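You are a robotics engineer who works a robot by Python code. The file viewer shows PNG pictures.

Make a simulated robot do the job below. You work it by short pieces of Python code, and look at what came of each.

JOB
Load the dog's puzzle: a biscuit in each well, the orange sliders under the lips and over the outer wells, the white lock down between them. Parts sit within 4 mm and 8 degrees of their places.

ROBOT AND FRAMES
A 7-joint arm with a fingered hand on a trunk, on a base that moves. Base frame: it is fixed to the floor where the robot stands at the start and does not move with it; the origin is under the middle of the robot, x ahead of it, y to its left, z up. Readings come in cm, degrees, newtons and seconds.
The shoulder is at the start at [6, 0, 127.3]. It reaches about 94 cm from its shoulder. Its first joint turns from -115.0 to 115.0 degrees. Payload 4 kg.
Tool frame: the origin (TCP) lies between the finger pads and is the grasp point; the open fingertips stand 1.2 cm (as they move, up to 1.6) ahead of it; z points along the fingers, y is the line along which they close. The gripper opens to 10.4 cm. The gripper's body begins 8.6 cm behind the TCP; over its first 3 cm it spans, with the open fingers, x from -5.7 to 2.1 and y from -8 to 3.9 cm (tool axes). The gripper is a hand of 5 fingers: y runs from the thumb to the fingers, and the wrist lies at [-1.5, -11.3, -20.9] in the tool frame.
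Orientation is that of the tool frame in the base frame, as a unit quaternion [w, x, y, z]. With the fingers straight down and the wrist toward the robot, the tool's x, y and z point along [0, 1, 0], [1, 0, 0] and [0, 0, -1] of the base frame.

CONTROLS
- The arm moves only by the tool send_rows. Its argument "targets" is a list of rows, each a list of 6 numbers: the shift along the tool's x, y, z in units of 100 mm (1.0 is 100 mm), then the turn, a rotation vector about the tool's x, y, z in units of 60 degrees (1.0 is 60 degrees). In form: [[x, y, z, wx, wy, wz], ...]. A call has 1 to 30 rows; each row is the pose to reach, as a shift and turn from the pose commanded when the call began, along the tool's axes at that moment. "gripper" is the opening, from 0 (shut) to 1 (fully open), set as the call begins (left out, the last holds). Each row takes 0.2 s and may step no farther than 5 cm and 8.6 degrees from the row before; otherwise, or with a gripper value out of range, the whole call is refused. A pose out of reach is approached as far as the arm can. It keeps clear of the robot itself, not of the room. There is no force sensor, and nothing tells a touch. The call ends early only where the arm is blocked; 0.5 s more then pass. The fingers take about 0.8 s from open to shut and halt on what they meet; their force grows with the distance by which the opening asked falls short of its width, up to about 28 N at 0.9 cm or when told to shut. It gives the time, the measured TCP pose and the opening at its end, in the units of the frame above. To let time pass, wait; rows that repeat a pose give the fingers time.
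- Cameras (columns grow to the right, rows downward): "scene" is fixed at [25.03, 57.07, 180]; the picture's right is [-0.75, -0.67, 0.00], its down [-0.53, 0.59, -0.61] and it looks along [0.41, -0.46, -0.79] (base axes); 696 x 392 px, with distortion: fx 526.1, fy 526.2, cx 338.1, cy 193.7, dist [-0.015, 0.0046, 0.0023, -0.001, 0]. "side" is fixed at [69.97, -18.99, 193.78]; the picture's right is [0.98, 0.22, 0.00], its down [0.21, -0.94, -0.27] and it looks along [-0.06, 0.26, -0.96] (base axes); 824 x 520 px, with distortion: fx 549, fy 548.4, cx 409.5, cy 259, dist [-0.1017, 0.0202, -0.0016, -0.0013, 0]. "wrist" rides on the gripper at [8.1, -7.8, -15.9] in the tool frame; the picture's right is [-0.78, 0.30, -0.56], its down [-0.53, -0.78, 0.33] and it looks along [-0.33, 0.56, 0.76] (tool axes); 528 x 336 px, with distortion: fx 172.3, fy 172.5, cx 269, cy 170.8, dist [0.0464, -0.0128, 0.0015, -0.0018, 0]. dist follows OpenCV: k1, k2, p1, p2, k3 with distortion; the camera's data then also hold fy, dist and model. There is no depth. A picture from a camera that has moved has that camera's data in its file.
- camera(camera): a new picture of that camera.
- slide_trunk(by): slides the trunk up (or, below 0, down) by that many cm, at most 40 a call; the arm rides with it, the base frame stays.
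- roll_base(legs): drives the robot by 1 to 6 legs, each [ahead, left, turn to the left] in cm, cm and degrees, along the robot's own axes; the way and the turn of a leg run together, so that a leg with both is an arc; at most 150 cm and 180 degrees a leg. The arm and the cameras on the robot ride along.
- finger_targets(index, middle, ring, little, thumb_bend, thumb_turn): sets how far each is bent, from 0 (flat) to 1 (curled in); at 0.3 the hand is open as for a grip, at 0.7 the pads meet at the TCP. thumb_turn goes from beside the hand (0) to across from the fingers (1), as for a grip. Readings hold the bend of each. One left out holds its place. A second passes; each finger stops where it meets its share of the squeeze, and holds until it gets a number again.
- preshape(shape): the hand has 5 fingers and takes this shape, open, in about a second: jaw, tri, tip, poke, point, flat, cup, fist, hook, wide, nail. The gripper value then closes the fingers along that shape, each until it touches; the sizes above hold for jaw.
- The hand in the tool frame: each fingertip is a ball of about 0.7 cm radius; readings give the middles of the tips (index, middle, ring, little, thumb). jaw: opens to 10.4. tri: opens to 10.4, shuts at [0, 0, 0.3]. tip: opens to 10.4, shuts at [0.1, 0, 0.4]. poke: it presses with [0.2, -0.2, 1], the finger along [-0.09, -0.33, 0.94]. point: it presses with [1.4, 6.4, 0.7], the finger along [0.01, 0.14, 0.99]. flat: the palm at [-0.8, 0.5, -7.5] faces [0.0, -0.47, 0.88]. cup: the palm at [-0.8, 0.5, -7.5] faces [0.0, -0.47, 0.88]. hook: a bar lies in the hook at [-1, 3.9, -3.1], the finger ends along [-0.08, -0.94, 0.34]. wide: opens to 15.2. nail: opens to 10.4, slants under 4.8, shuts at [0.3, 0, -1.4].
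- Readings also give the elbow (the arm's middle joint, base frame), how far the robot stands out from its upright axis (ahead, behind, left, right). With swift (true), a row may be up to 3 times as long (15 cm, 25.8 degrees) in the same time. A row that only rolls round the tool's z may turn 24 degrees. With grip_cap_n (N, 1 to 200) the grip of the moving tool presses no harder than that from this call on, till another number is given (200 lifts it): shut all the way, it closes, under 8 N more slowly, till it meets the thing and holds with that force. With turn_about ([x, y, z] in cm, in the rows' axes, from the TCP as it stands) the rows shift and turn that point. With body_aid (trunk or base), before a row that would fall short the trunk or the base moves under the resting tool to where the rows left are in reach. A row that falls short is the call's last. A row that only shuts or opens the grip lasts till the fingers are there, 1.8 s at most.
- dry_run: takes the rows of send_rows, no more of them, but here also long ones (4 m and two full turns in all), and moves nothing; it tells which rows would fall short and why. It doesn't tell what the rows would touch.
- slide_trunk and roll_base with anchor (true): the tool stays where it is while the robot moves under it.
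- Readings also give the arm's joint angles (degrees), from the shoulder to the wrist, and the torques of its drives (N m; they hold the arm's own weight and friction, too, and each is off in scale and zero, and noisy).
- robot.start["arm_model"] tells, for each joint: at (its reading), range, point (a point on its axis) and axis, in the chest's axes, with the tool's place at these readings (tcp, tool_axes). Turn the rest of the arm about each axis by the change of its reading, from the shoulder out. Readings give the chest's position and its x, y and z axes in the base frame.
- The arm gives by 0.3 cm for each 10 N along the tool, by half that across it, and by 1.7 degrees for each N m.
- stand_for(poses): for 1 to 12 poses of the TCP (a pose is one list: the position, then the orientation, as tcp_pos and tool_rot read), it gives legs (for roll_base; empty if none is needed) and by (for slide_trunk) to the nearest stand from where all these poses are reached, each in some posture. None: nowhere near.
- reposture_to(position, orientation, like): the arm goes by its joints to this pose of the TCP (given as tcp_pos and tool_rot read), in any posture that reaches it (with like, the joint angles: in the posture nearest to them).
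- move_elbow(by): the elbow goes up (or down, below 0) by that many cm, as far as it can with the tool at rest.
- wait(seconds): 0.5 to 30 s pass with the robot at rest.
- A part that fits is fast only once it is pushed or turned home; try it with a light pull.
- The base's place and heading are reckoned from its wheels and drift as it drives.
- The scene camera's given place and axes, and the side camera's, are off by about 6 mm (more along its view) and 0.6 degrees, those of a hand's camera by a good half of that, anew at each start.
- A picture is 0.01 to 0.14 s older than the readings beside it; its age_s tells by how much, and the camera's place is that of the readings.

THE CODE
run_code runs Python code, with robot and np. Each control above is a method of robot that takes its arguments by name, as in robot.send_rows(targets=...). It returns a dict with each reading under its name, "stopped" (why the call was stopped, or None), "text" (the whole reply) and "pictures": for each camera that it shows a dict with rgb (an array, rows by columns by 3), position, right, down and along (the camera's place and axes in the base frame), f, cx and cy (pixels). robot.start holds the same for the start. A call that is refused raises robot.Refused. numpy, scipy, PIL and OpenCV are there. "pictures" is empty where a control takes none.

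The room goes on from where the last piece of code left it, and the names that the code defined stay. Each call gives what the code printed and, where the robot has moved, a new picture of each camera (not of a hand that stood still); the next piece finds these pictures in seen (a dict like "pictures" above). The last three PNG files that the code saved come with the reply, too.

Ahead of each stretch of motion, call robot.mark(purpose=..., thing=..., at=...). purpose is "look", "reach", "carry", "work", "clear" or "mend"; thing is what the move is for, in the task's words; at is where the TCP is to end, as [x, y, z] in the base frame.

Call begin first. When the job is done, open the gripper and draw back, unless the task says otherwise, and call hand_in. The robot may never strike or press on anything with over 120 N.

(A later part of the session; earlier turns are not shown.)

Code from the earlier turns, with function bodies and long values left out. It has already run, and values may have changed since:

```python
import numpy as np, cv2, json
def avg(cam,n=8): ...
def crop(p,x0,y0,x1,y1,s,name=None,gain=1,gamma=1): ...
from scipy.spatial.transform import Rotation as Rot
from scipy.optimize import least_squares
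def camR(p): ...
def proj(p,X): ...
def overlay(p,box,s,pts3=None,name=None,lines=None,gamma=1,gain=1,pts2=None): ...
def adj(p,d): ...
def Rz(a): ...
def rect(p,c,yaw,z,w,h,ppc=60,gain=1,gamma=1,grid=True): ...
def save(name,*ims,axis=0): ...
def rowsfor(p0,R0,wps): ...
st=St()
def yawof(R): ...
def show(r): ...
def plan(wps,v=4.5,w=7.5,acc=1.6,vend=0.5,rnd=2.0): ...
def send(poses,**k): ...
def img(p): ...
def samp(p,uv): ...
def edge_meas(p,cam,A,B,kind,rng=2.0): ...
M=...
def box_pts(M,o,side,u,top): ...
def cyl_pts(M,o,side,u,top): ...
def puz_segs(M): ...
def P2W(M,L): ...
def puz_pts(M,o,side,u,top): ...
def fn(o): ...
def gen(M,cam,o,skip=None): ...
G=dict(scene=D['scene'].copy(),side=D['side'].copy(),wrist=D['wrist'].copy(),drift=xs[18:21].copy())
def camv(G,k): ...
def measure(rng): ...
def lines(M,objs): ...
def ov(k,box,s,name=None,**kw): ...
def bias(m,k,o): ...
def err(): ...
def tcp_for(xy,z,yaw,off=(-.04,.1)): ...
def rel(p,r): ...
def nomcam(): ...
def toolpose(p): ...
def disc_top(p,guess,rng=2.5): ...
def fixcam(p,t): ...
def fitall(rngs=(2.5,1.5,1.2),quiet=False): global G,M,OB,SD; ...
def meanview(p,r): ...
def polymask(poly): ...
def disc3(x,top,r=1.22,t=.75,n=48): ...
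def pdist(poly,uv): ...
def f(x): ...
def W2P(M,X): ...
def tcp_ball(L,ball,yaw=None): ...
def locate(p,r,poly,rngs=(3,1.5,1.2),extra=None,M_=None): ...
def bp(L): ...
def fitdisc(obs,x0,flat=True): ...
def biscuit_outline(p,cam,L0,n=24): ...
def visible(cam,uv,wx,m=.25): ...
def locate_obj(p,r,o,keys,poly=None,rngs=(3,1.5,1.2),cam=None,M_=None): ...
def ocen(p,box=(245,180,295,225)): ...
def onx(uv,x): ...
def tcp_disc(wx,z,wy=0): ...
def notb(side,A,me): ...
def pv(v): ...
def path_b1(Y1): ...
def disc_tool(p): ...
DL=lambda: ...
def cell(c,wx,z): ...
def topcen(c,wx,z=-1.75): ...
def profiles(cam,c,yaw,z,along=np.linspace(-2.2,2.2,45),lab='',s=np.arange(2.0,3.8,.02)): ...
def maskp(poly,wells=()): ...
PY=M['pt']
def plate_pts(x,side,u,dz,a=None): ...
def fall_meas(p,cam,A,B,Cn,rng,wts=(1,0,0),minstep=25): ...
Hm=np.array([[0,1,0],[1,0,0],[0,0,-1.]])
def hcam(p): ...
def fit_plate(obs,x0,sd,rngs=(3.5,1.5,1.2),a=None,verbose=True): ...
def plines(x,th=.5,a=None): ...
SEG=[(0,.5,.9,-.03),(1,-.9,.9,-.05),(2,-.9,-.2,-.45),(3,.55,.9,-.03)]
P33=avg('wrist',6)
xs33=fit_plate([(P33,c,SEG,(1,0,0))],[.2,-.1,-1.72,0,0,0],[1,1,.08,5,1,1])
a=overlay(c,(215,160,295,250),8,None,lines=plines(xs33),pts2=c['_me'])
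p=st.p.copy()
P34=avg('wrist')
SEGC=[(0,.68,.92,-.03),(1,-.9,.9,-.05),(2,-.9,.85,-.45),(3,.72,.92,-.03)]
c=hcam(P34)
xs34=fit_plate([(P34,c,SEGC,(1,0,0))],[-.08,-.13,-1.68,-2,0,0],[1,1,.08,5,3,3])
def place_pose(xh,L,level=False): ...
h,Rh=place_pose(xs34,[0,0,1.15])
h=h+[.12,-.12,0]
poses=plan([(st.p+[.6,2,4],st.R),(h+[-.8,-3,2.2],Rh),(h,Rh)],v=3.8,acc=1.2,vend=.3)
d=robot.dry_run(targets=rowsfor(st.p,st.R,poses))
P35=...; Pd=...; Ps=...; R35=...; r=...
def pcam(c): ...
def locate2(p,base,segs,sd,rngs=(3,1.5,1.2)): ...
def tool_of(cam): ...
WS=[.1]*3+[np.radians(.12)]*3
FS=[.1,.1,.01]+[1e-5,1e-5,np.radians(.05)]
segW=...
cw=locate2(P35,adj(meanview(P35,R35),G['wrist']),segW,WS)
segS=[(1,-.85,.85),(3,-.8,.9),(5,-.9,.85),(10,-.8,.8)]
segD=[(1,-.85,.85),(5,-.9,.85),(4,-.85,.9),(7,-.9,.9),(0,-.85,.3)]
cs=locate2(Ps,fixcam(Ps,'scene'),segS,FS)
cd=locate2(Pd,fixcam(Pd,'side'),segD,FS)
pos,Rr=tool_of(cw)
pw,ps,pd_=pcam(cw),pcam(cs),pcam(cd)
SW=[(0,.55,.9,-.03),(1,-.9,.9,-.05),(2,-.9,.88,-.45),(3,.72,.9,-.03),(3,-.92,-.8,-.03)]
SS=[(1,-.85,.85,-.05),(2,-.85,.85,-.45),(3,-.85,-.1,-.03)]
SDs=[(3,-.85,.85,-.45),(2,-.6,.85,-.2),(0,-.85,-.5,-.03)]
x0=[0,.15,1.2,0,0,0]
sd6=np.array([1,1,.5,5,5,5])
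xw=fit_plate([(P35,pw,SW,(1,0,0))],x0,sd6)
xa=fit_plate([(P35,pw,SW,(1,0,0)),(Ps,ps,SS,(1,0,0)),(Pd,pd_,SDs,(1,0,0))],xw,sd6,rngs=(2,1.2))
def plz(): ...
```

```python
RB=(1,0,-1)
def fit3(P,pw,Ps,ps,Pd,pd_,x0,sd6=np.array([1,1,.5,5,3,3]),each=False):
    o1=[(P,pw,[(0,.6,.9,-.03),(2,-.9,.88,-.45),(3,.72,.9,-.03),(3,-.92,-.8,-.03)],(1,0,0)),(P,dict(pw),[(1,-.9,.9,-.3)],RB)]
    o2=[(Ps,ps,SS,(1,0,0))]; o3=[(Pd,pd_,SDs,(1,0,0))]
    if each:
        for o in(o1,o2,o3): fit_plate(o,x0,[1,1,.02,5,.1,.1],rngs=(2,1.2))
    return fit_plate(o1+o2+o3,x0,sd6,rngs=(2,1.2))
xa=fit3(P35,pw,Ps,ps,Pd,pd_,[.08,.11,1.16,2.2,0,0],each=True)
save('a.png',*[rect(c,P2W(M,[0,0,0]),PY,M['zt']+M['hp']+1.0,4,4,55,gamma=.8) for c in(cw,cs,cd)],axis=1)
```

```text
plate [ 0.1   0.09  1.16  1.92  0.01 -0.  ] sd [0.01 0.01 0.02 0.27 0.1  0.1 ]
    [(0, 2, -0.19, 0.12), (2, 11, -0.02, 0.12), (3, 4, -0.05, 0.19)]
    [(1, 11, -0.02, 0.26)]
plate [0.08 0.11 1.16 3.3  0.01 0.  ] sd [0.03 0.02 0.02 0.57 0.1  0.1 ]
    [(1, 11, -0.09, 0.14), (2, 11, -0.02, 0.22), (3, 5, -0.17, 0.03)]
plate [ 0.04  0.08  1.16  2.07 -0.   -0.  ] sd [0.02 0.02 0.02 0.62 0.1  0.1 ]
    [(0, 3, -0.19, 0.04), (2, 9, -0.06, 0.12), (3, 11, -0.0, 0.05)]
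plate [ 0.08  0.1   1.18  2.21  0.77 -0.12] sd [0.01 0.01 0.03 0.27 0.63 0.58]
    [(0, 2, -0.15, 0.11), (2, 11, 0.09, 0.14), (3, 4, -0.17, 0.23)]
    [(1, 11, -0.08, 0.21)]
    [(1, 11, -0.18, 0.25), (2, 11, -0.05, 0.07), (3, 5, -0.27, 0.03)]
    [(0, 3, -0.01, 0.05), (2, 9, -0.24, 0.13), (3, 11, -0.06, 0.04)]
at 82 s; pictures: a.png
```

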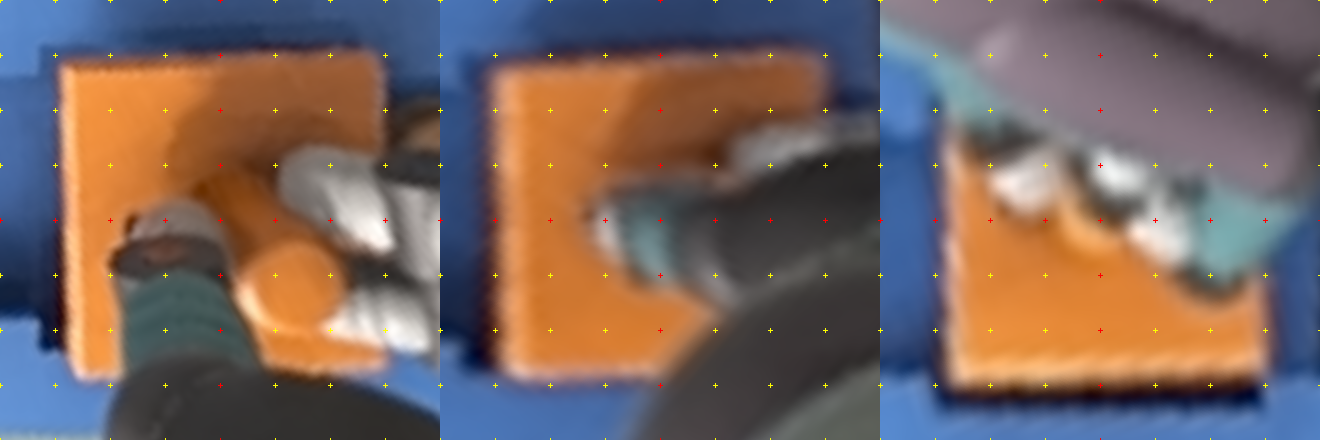

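```python
def nudge(dx,dy,dz,dyaw=0,n=2,**k):
    return send([(st.p+pv([dx,dy,dz])*(i+1)/n,Rz(dyaw*(i+1)/n)@st.R) for i in range(n)],**k)
def look(x0,segw=segW,draw=True):
    global Pw,Ps,Pd,cw,cs,cd,pw,ps,pd_,xa,pos,Rr
    Pw=avg('wrist',10); Ps=avg('scene',4); Pd=avg('side',4)
    cw=locate2(Pw,adj(meanview(Pw,st.r),G['wrist']),segw,WS)
    cs=locate2(Ps,fixcam(Ps,'scene'),segS,FS); cd=locate2(Pd,fixcam(Pd,'side'),segD,FS)
    pos,Rr=tool_of(cw); print('tcp in puzzle',W2P(M,pos),'cmd',W2P(M,st.p),'yaw %.2f'%(yawof(Rr)-M['pt']))
    pw,ps,pd_=pcam(cw),pcam(cs),pcam(cd)
    xa=fit3(Pw,pw,Ps,ps,Pd,pd_,x0)
    save('a.png',*[rect(c,P2W(M,[x0[0],0,0]),PY,M['zt']+M['hp']+min(0,xa[2]),4,4,55,gamma=.8) for c in(cw,cs,cd)],axis=1)
    overlay(pw,(195,145,305,300),7,None,'b.png',lines=plines(xa)+plz()[:8]+plz()[20:],gamma=.8)
r=nudge(-.08,-.10,-.45,-2.2)
look([0,0,.72,0,0,0])
```

```text
t 83.9 stopped None tcp [86.38, 40.74, 86.15] yaw -5.59 tilt [-0.33 -0.15] err [-0.17  0.23  0.2 ] gap 0.83 bend [0.68, 0.67, 1.0, 1.0, 0.66, 1.0]
 tips [[0.73, 1.03, 0.41], [-0.91, 1.16, 0.42], [-2.52, -0.45, -6.68], [-3.58, -0.57, -6.99], [0.07, -1.53, 0.36]] 
 q [-34.7, 74.4, -17.2, 78.0, 79.4, -6.3, -41.0] tau [0.98, -21.27, -2.74, -2.41, -0.17, -0.55, -0.14] chest [22.73, 20.25, 127.3] elbow [56.06, 39.31, 136.79]
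loc d [-0.02 -0.01  0.18] [ 0.04 -0.01 -0.01] [(1, 8, 0.0), (2, 4, -0.02), (3, 10, 0.01), (5, 11, 0.05), (6, 1, -0.16), (8, 4, -0.08), (9, 6, 0.1), (10, 6, -0.04), (21, 1, -0.09)]
loc d [-0.01  0.01 -0.  ] [-0. -0.  0.] [(1, 8, -0.08), (3, 10, -0.05), (5, 11, -0.04), (10, 5, 0.28)]
loc d [-0.02  0.03 -0.  ] [-0. -0.  0.] [(0, 5, -0.04), (1, 8, -0.03), (4, 11, 0.19), (5, 11, 0.17), (7, 12, -0.71)]
tcp in puzzle [0.03 0.02 2.29] cmd [ 0.19 -0.1   2.29] yaw 1.16
plate [-0.14 -0.09  0.79  0.29  0.94  0.12] sd [0.01 0.01 0.03 0.27 0.64 0.59]
    [(0, 2, -0.01, 0.16), (2, 11, 0.09, 0.12), (3, 4, -0.09, 0.28)]
    [(1, 11, -0.02, 0.21)]
    [(1, 11, -0.09, 0.16), (2, 11, -0.07, 0.07), (3, 4, -0.23, 0.03)]
    [(0, 3, -0.07, 0.13), (2, 9, -0.16, 0.07), (3, 11, -0.01, 0.08)]
at 84 s; pictures: scene, wrist, side, a.png, b.png
```

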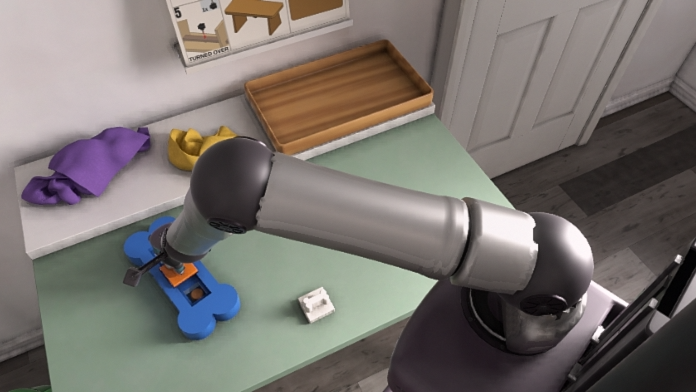

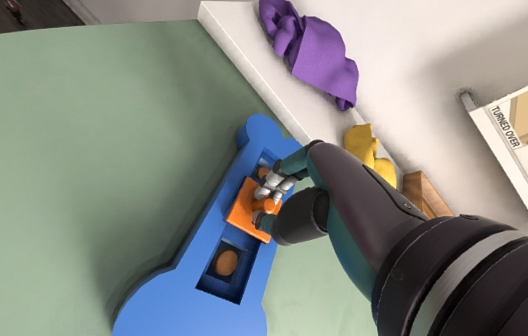

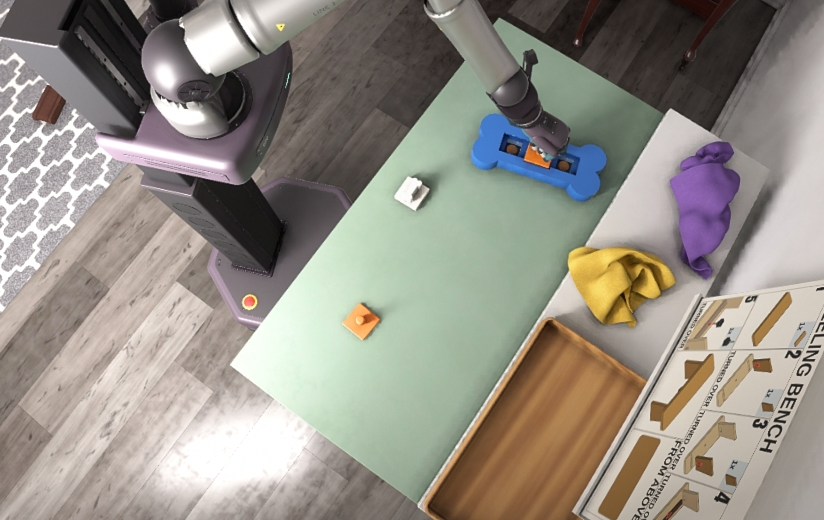

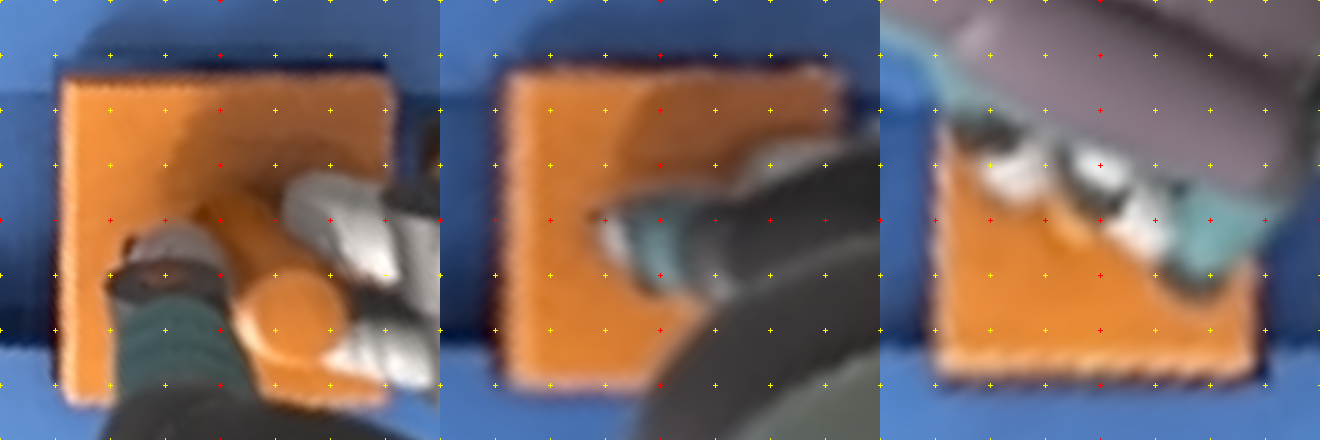

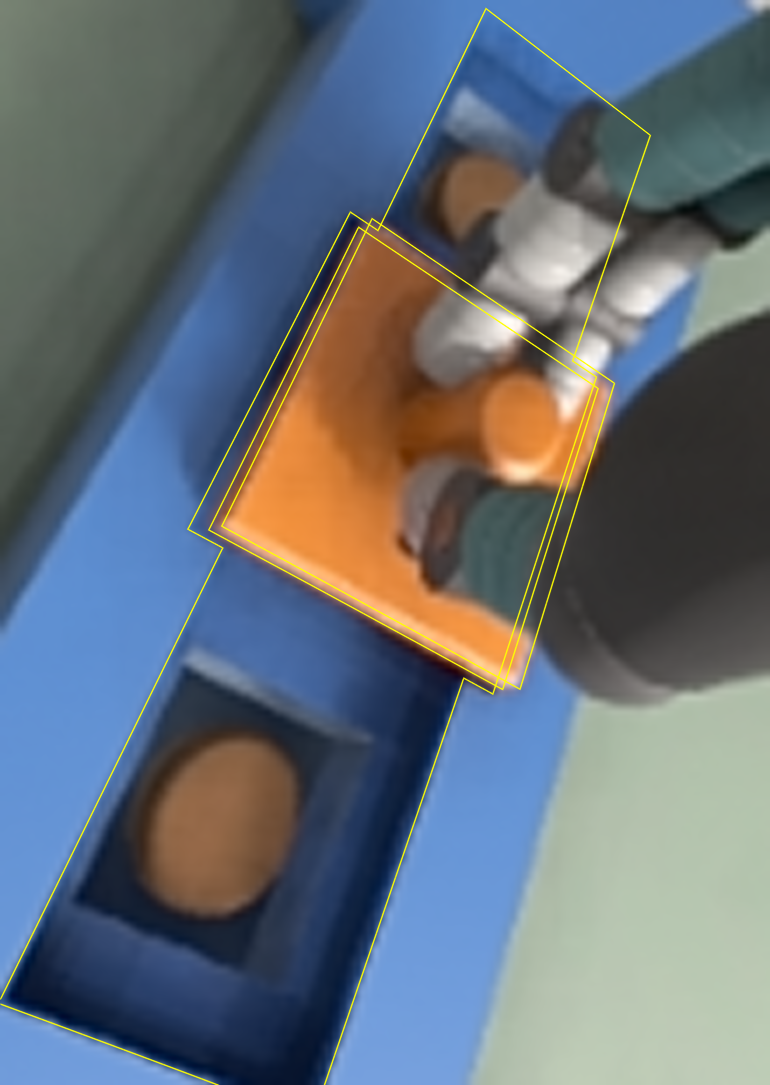

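```python
segD=[(1,-.85,.85),(5,-.9,.85),(4,-.85,.9),(0,-.85,.3)]
p=st.p.copy(); Rn=Rz(-.2)@st.R
r=send([(p+pv(v),Rn) for v in([.12,.07,-.05],[.12,.07,-.25],[.12,.07,-.45],[.12,.07,-.62])])
look([0,0,.17,0,0,0])
```

```text
t 85.0 stopped None tcp [86.4, 40.82, 85.51] yaw -6.00 tilt [-0.25 -0.07] err [-0.27  0.26  0.18] gap 0.82 bend [0.67, 0.67, 1.0, 1.0, 0.66, 1.0]
 tips [[0.9, 0.96, 0.4], [-0.91, 1.16, 0.42], [-2.52, -0.45, -6.68], [-3.58, -0.57, -6.99], [0.07, -1.53, 0.36]] 
 q [-35.8, 75.7, -18.6, 77.0, 83.6, -5.6, -43.2] tau [1.21, -18.88, -3.77, -2.24, -0.17, -0.65, -0.1] chest [22.71, 20.26, 127.31] elbow [55.76, 40.11, 135.95]
loc d [-0.    0.01  0.15] [ 0.    0.01 -0.01] [(1, 8, 0.06), (2, 5, 0.01), (3, 10, -0.01), (5, 11, 0.01), (6, 4, -0.15), (8, 4, -0.09), (9, 6, 0.12), (10, 6, -0.12), (23, 1, -1.06)]
loc d [-0.01  0.01 -0.  ] [-0. -0.  0.] [(1, 8, -0.06), (3, 10, -0.05), (5, 11, -0.05), (10, 5, 0.16)]
loc d [-0.01 -0.   -0.  ] [ 0.  0. -0.] [(0, 5, -0.09), (1, 8, -0.04), (4, 11, 0.02), (5, 11, -0.01)]
tcp in puzzle [0.07 0.09 1.73] cmd [ 0.31 -0.03  1.67] yaw 0.72
plate [-0.08 -0.11  0.26 -1.01 -3.61 -0.37] sd [0.01 0.01 0.03 0.27 0.79 0.63]
    [(0, 2, 0.04, 0.14), (2, 11, 0.08, 0.25), (3, 4, 0.3, 0.39)]
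    [(1, 11, -0.04, 0.1)]
    [(1, 11, 0.25, 0.09), (2, 11, -0.01, 0.19), (3, 4, -0.11, 0.15)]
    [(0, 3, -0.07, 0.06), (2, 9, -0.08, 0.11), (3, 11, 0.12, 0.05)]
at 85 s; pictures: scene, wrist, side, a.png, b.png
```

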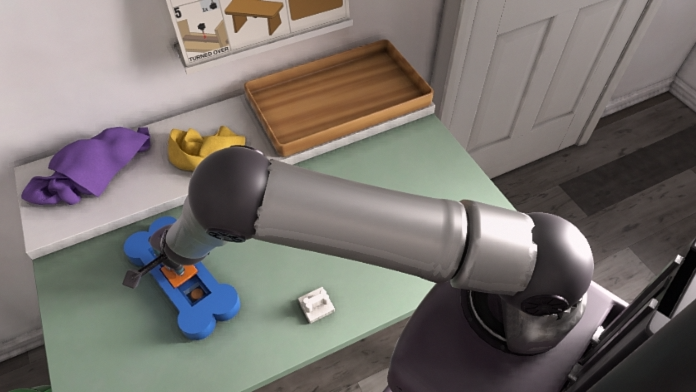

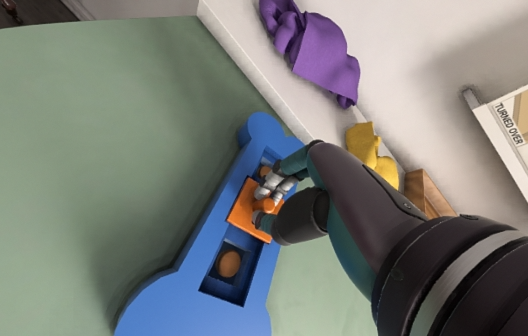

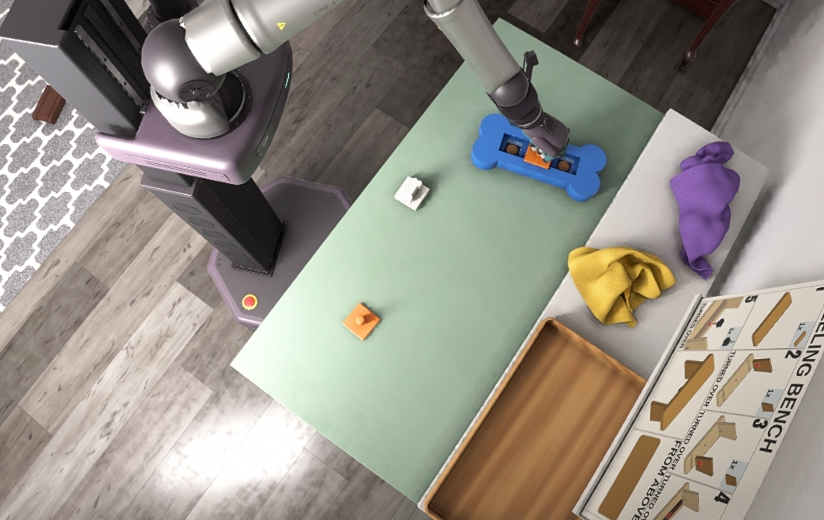

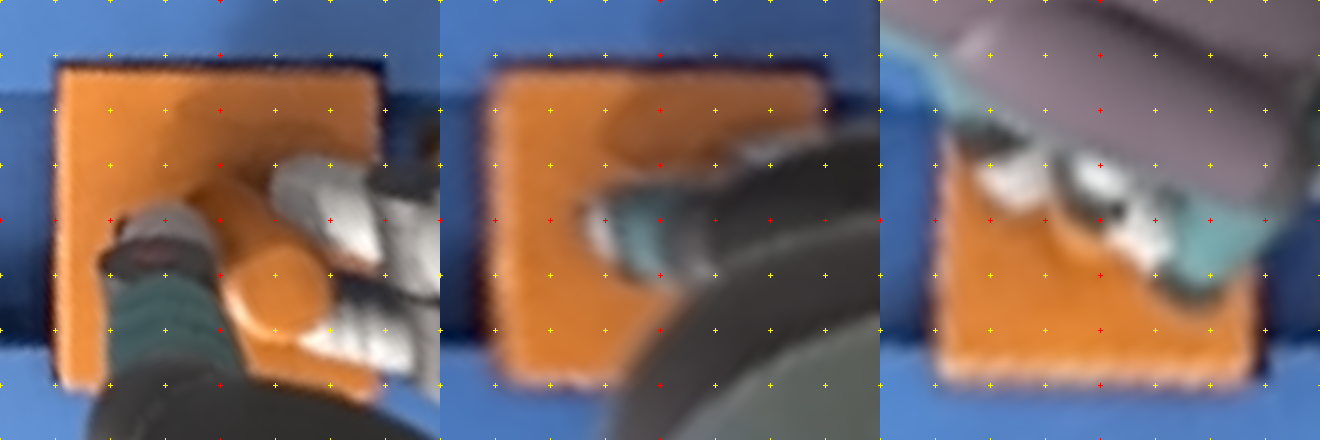

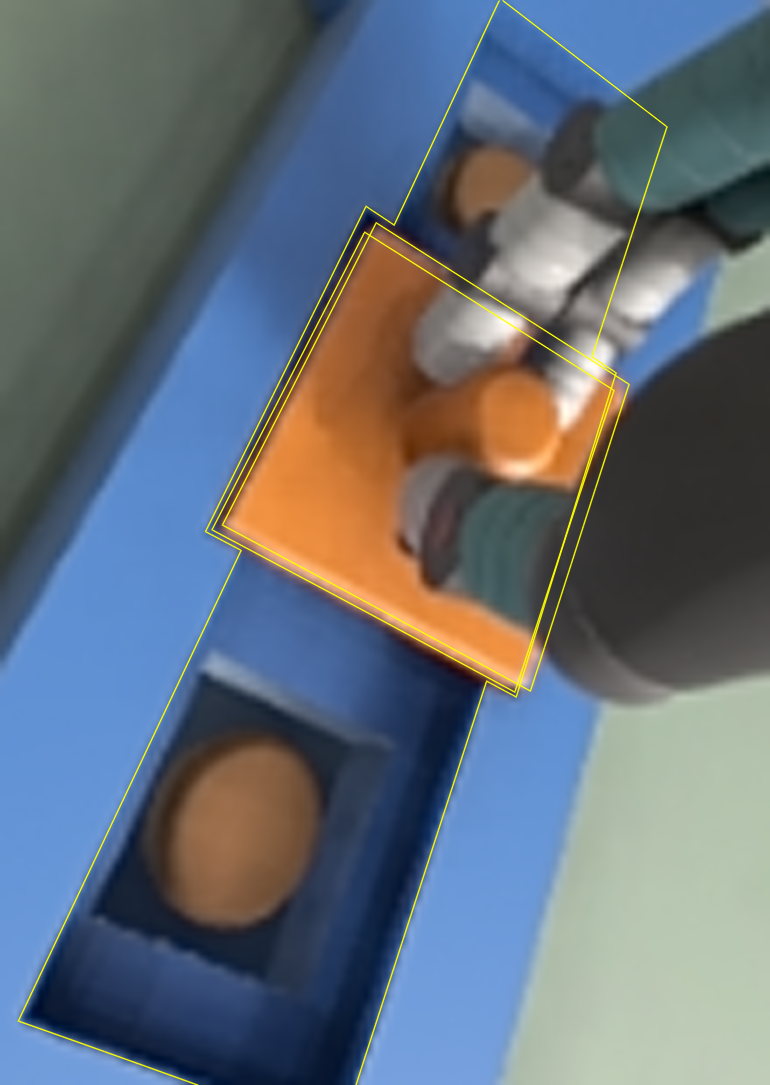

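```python
r=nudge(.04,.17,0,.7)
look([-.03,0,.2,0,-2,0])
```

```text
t 86.5 stopped None tcp [86.68, 40.88, 85.35] yaw -5.43 tilt [-0.25 -0.23] err [-0.05  0.15  0.02] gap 0.82 bend [0.67, 0.67, 1.0, 1.0, 0.66, 1.0]
 tips [[0.9, 0.96, 0.4], [-0.91, 1.16, 0.42], [-2.52, -0.45, -6.68], [-3.58, -0.57, -6.99], [0.07, -1.53, 0.36]] 
 q [-35.9, 76.0, -18.9, 76.5, 84.3, -5.2, -44.2] tau [-0.01, -20.2, -3.33, -2.73, 0.01, -0.15, -0.19] chest [22.73, 20.25, 127.3] elbow [56.08, 40.24, 135.86]
loc d [-0.02  0.03  0.05] [-0.01  0.   -0.01] [(1, 8, 0.1), (2, 4, 0.09), (3, 10, 0.04), (5, 11, 0.02), (6, 4, -1.04), (8, 4, -0.02), (9, 6, 0.17), (10, 6, -0.19), (21, 1, -0.02), (23, 1, 0.06)]
loc d [-0.01  0.01 -0.  ] [-0. -0.  0.] [(1, 8, -0.06), (3, 10, -0.05), (5, 11, -0.04), (10, 4, 0.19)]
loc d [-0.01 -0.   -0.  ] [ 0.  0. -0.] [(0, 5, -0.1), (1, 8, -0.05), (4, 11, 0.02), (5, 11, -0.01)]
tcp in puzzle [0.22 0.24 1.61] cmd [0.35 0.14 1.67] yaw 1.26
plate [ 0.02  0.01  0.19 -0.45 -1.47  0.71] sd [0.01 0.01 0.04 0.3  0.83 0.81]
    [(0, 2, 0.39, 0.1), (2, 11, 0.12, 0.13), (3, 4, 0.56, 0.28)]
    [(1, 11, 0.04, 0.06)]
    [(1, 11, 0.41, 0.08), (2, 11, -0.15, 0.12), (3, 4, 0.05, 0.05)]
    [(0, 3, -0.14, 0.13), (2, 9, -0.08, 0.11), (3, 11, 0.32, 0.12)]
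at 86 s; pictures: scene, wrist, side, a.png, b.png
```

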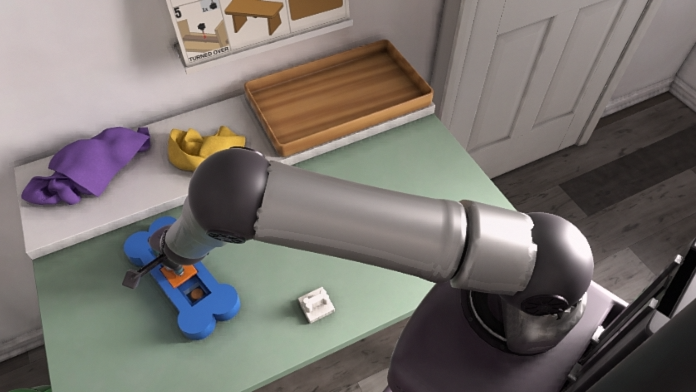

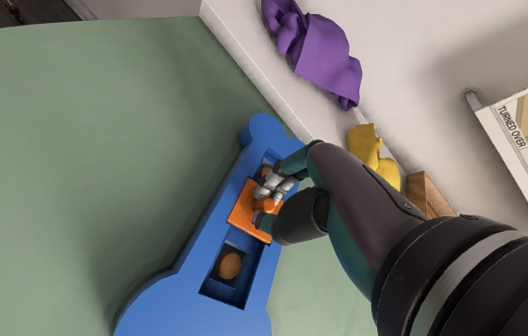

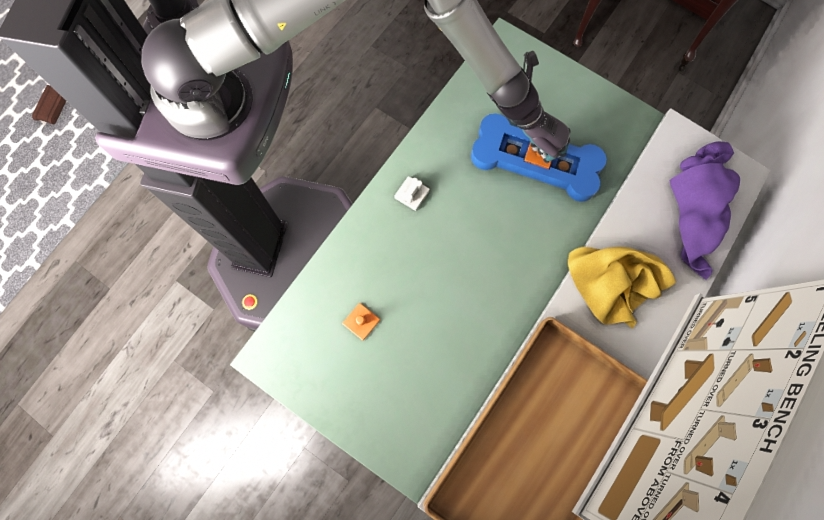

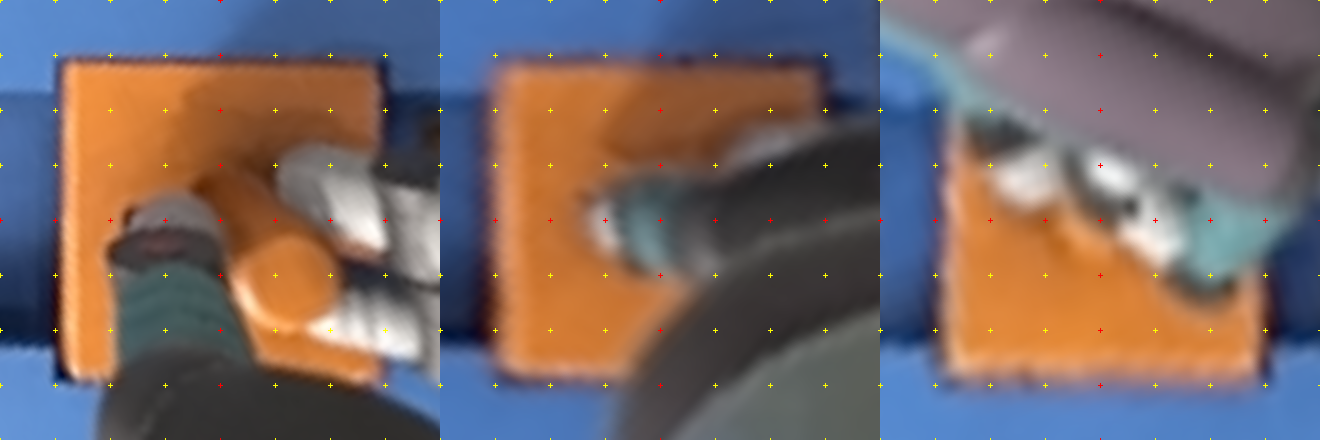

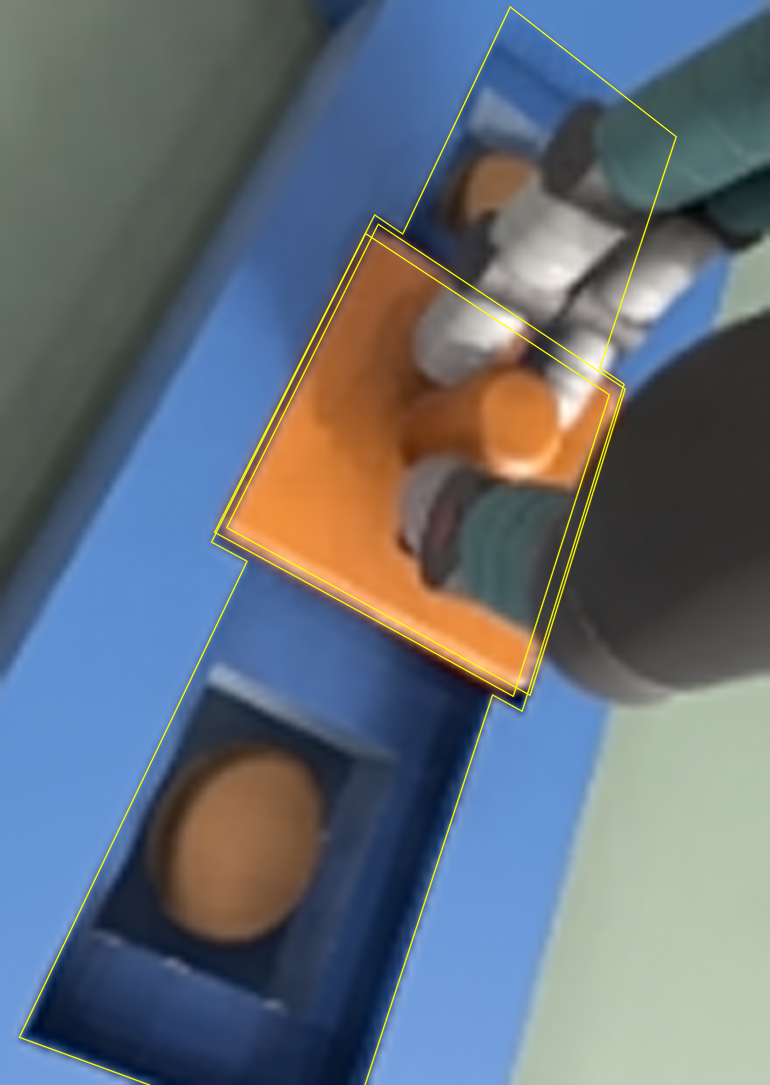

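```python
segW=[(1,-.85,.85),(3,-.8,.9),(5,-.9,.85),(2,-.9,-.1),(10,-.8,.8),(9,-.8,.8),(8,-.8,.6)]
r=nudge(0,-.02,-.82,0,n=4)
look([0,0,-.5,0,0,0],segw=segW)
```

```text
t 87.6 stopped None tcp [86.6, 40.83, 84.72] yaw -5.35 tilt [-0.25 -0.23] err [-0.13  0.12  0.21] gap 0.81 bend [0.68, 0.67, 1.0, 1.0, 0.66, 1.0]
 tips [[0.9, 0.96, 0.4], [-0.91, 1.16, 0.42], [-2.52, -0.45, -6.68], [-3.58, -0.57, -6.99], [0.07, -1.53, 0.36]] 
 q [-35.2, 76.7, -17.9, 75.9, 81.3, -6.0, -41.9] tau [0.38, -19.4, -2.17, -2.86, -0.17, -0.2, -0.07] chest [22.71, 20.23, 127.31] elbow [56.52, 39.74, 135.24]
loc d [-0.01  0.03  0.07] [-0.    0.    0.02] [(1, 8, 0.03), (2, 4, -0.01), (3, 10, -0.01), (5, 11, 0.04), (8, 4, -0.09), (9, 6, 0.11), (10, 6, -0.1)]
loc d [-0.01  0.01 -0.  ] [-0. -0.  0.] [(1, 8, -0.06), (3, 10, -0.05), (5, 11, -0.04), (10, 4, 0.19)]
loc d [-0.01 -0.   -0.  ] [ 0.  0. -0.] [(0, 5, -0.1), (1, 8, -0.05), (4, 11, 0.02), (5, 11, -0.01)]
tcp in puzzle [0.19 0.16 0.98] cmd [0.35 0.12 0.85] yaw 1.25
plate [-0.03  0.05 -0.11  1.45  7.2  -3.28] sd [0.01 0.02 0.04 0.32 0.53 0.77]
    [(2, 11, 0.1, 0.3), (3, 4, 0.11, 0.11)]
    [(1, 11, -0.01, 0.11)]
    [(1, 10, 0.78, 0.44), (2, 11, -0.08, 0.59), (3, 4, 0.3, 0.06)]
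    [(0, 3, 0.01, 0.22), (2, 9, 0.06, 0.32), (3, 11, 0.22, 0.35)]
at 88 s; pictures: scene, wrist, side, a.png, b.png
```

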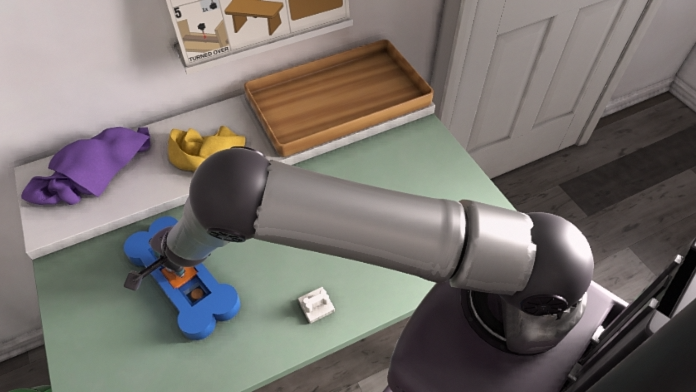

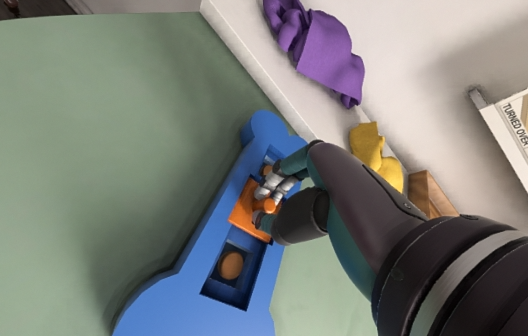

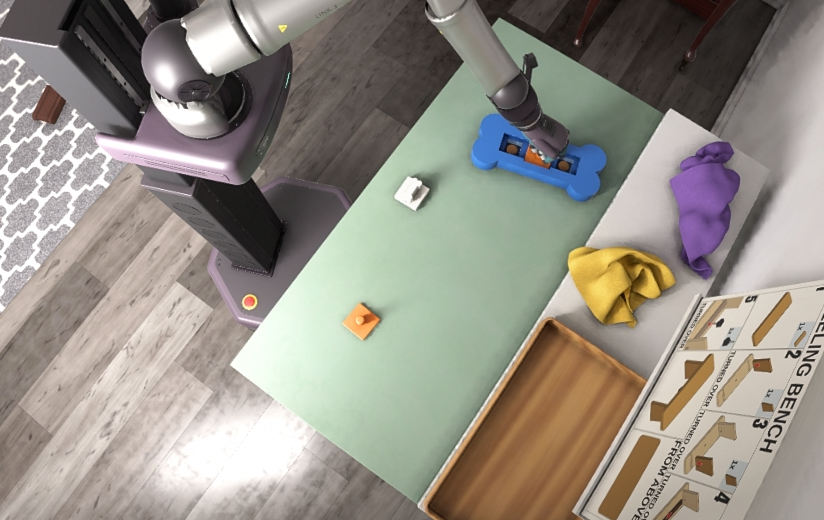

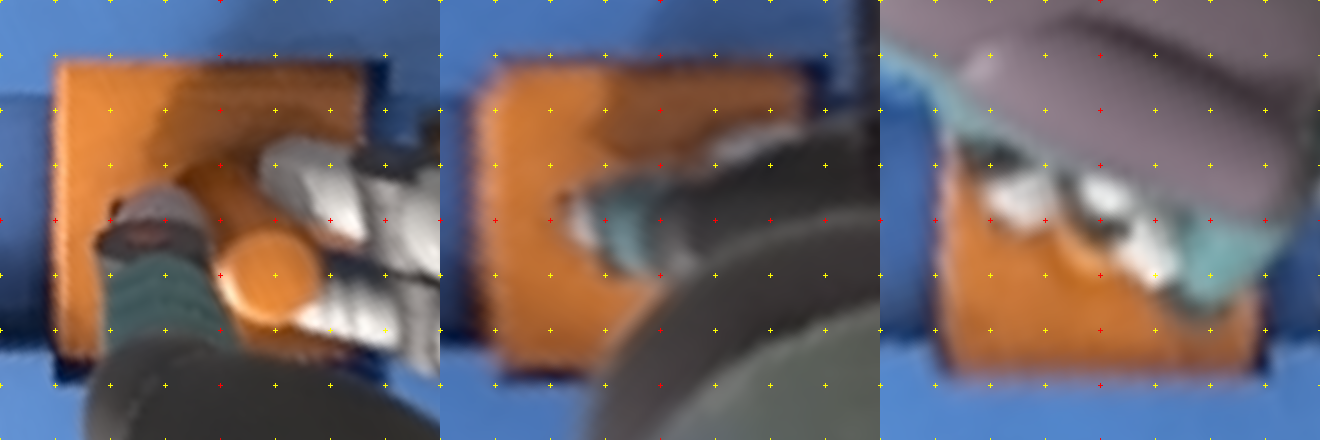

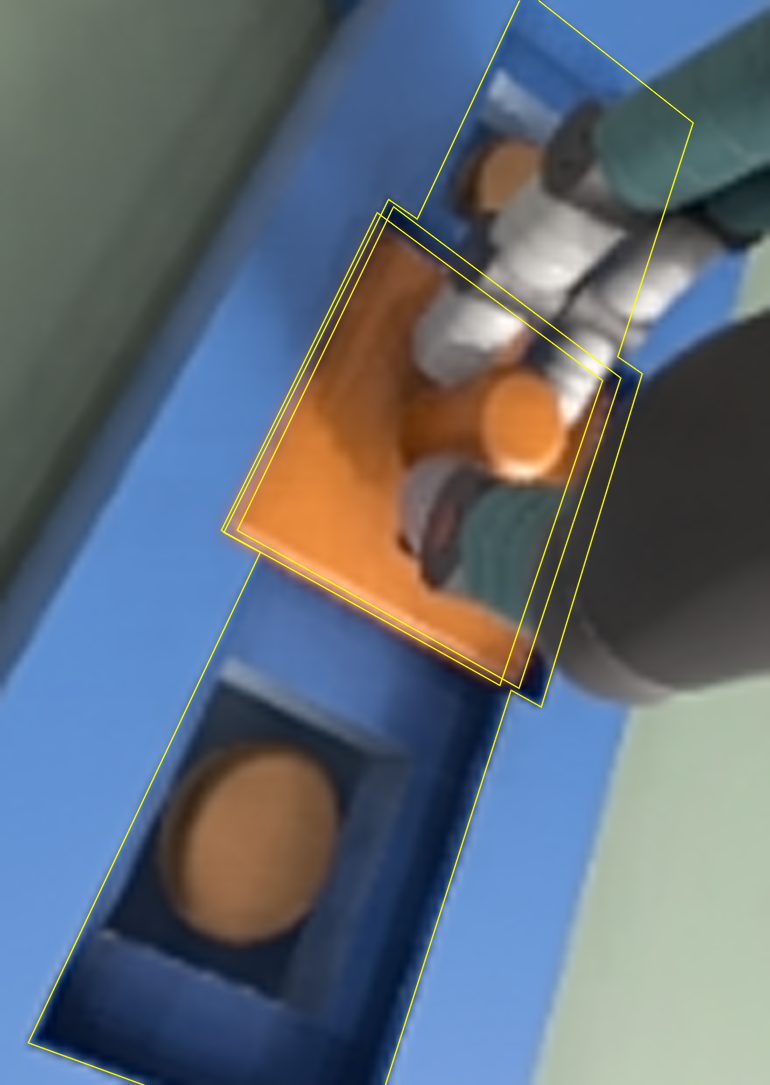

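```python
def fitin(x0,sd6=np.array([1,.1,.5,1,5,5])):
    o=[(Pw,pw,[(0,.55,.8,-.03),(2,-.7,.8,-.45),(3,.72,.9,-.03),(3,-.92,-.8,-.03)],(1,0,0)),(Ps,ps,[(2,-.65,.65,-.45),(3,-.7,-.3,-.03),(0,.7,.85,-.03)],(1,0,0)),(Pd,pd_,[(2,-.5,.65,-.2),(0,-.7,-.5,-.03)],(1,0,0))]
    return fit_plate(o,x0,sd6,rngs=(2,1.2))
xa=fitin([0,0,-.54,0,0,0])
overlay(pw,(215,165,300,255),11,None,'a.png',lines=plines([0,0,-.54,0,0,0])[::2],pts2=pw['_me'],gamma=.6)
save('b.png',overlay(ps,(155,250,205,300),13,None,lines=plines([0,0,-.54,0,0,0])[::2],pts2=ps['_me'],gamma=.7),overlay(pd_,(513,130,563,180),13,None,lines=plines([0,0,-.54,0,0,0])[::2],pts2=pd_['_me'],gamma=.7),axis=1)
```

```text
plate [ 0.04  0.14 -0.44 -0.05 -1.28 -0.08] sd [0.02 0.04 0.05 0.43 1.06 0.72]
    [(0, 2, 0.15, 0.22), (2, 10, 0.11, 0.23), (3, 4, 0.05, 0.11)]
    [(0, 2, -0.04, 0.01), (2, 8, 0.05, 0.24), (3, 3, -0.06, 0.05)]
    [(0, 2, -0.12, 0.07), (2, 7, -0.26, 0.09)]
at 88 s; pictures: a.png, b.png
```

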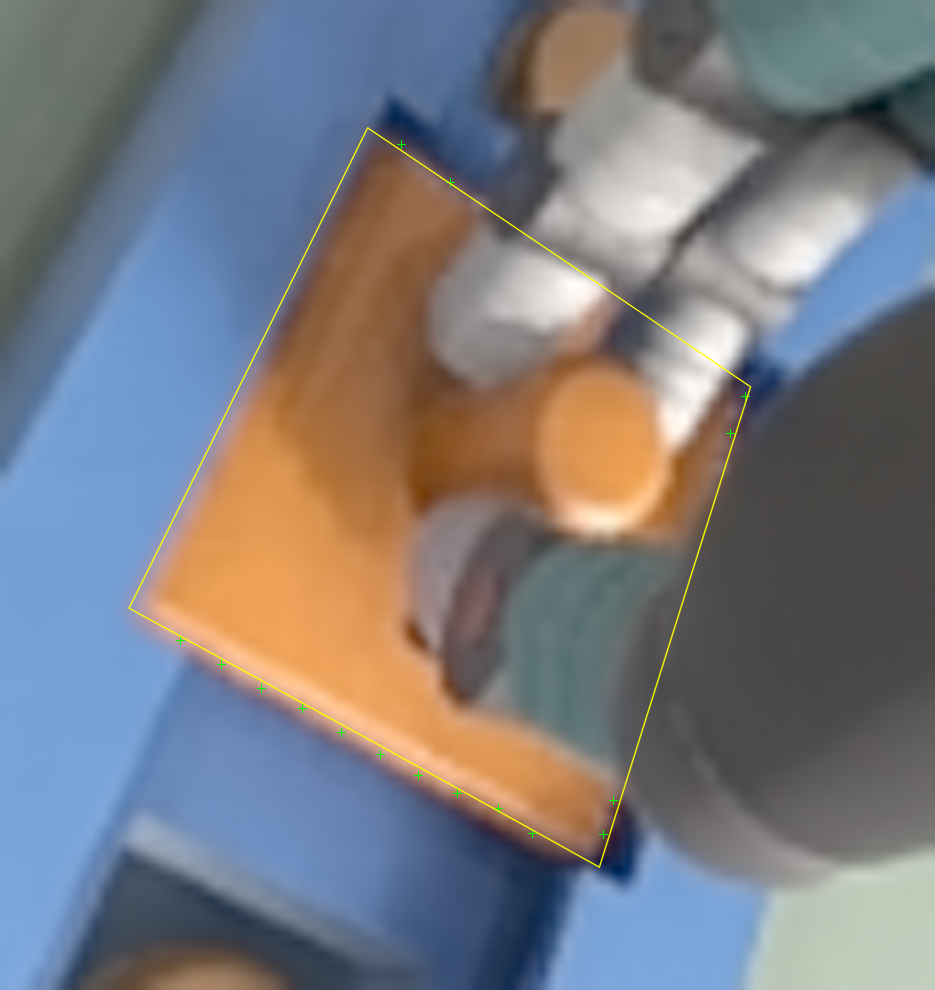

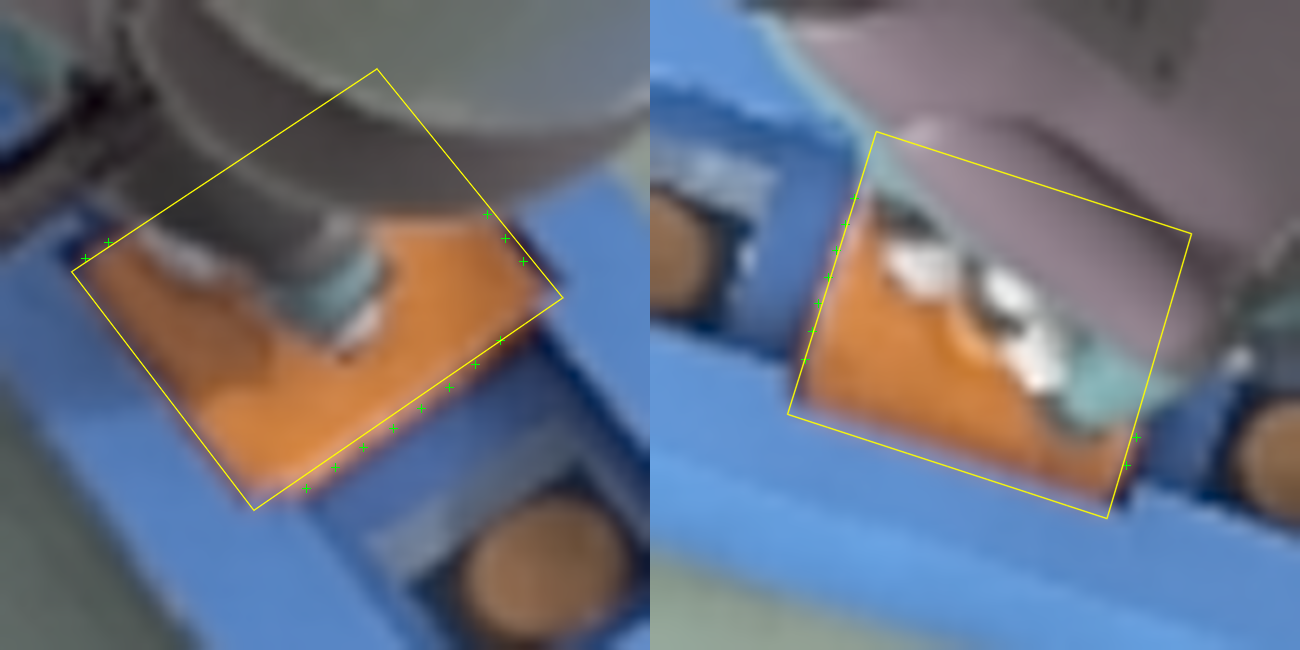

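```python
robot.mark(purpose='work',thing='first orange slider under the lips, over the far well',at=[float(v) for v in st.p+pv([5.95,0,0])])
p=st.p.copy()
r=send([(p+pv([d,-.04,.02]),st.R) for d in(.2,.6,1.1,1.5)])
def look2():
    global Pw,Ps,Pd,cw,cs,cd,pw,ps,pd_,pos,Rr
    Pw=avg('wrist',10); Ps=avg('scene',4); Pd=avg('side',4)
    cw=locate2(Pw,adj(meanview(Pw,st.r),G['wrist']),segW,WS)
    cs=locate2(Ps,fixcam(Ps,'scene'),segS,FS); cd=locate2(Pd,fixcam(Pd,'side'),segD,FS)
    pos,Rr=tool_of(cw); print('tcp in puzzle',W2P(M,pos),'cmd',W2P(M,st.p),'yaw %.2f'%(yawof(Rr)-M['pt']))
    pw,ps,pd_=pcam(cw),pcam(cs),pcam(cd)
    save('a.png',*[rect(c,P2W(M,[0,0,0]),PY,M['zt']+M['hp']-.48,10,3.5,55,gamma=.8) for c in(cw,cs,cd)])
segD=[(1,-.85,.85),(5,-.9,.85)]
look2()
```

```text
t 88.8 stopped None tcp [88.02, 40.54, 84.72] yaw -5.43 tilt [-0.33 -0.15] err [-0.2   0.05  0.19] gap 0.87 bend [0.68, 0.67, 1.0, 1.0, 0.66, 1.0]
 tips [[0.8, 1.01, 0.33], [-0.91, 1.16, 0.42], [-2.52, -0.45, -6.68], [-3.58, -0.57, -6.99], [0.07, -1.53, 0.36]] 
 q [-32.2, 77.3, -15.3, 72.9, 94.2, -7.0, -57.8] tau [1.11, -19.33, -2.58, -2.29, -0.1, -0.28, -0.18] chest [22.69, 20.24, 127.3] elbow [57.11, 38.32, 135.15]
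loc d [-0.04  0.09  0.05] [-0.01  0.    0.05] [(1, 7, -0.03), (2, 3, 0.03), (3, 10, -0.01), (5, 11, 0.07), (8, 1, -0.58), (9, 6, 0.15)]
loc d [-0.    0.02 -0.  ] [-0. -0. -0.] [(1, 8, -0.01), (3, 10, -0.04), (5, 11, -0.04), (10, 4, -0.11)]
loc d [-0.02 -0.    0.  ] [ 0. -0. -0.] [(1, 8, -0.0), (5, 11, -0.0)]
tcp in puzzle [1.59 0.08 0.94] cmd [1.85 0.08 0.87] yaw 1.20
at 89 s; pictures: scene, wrist, side, a.png
```

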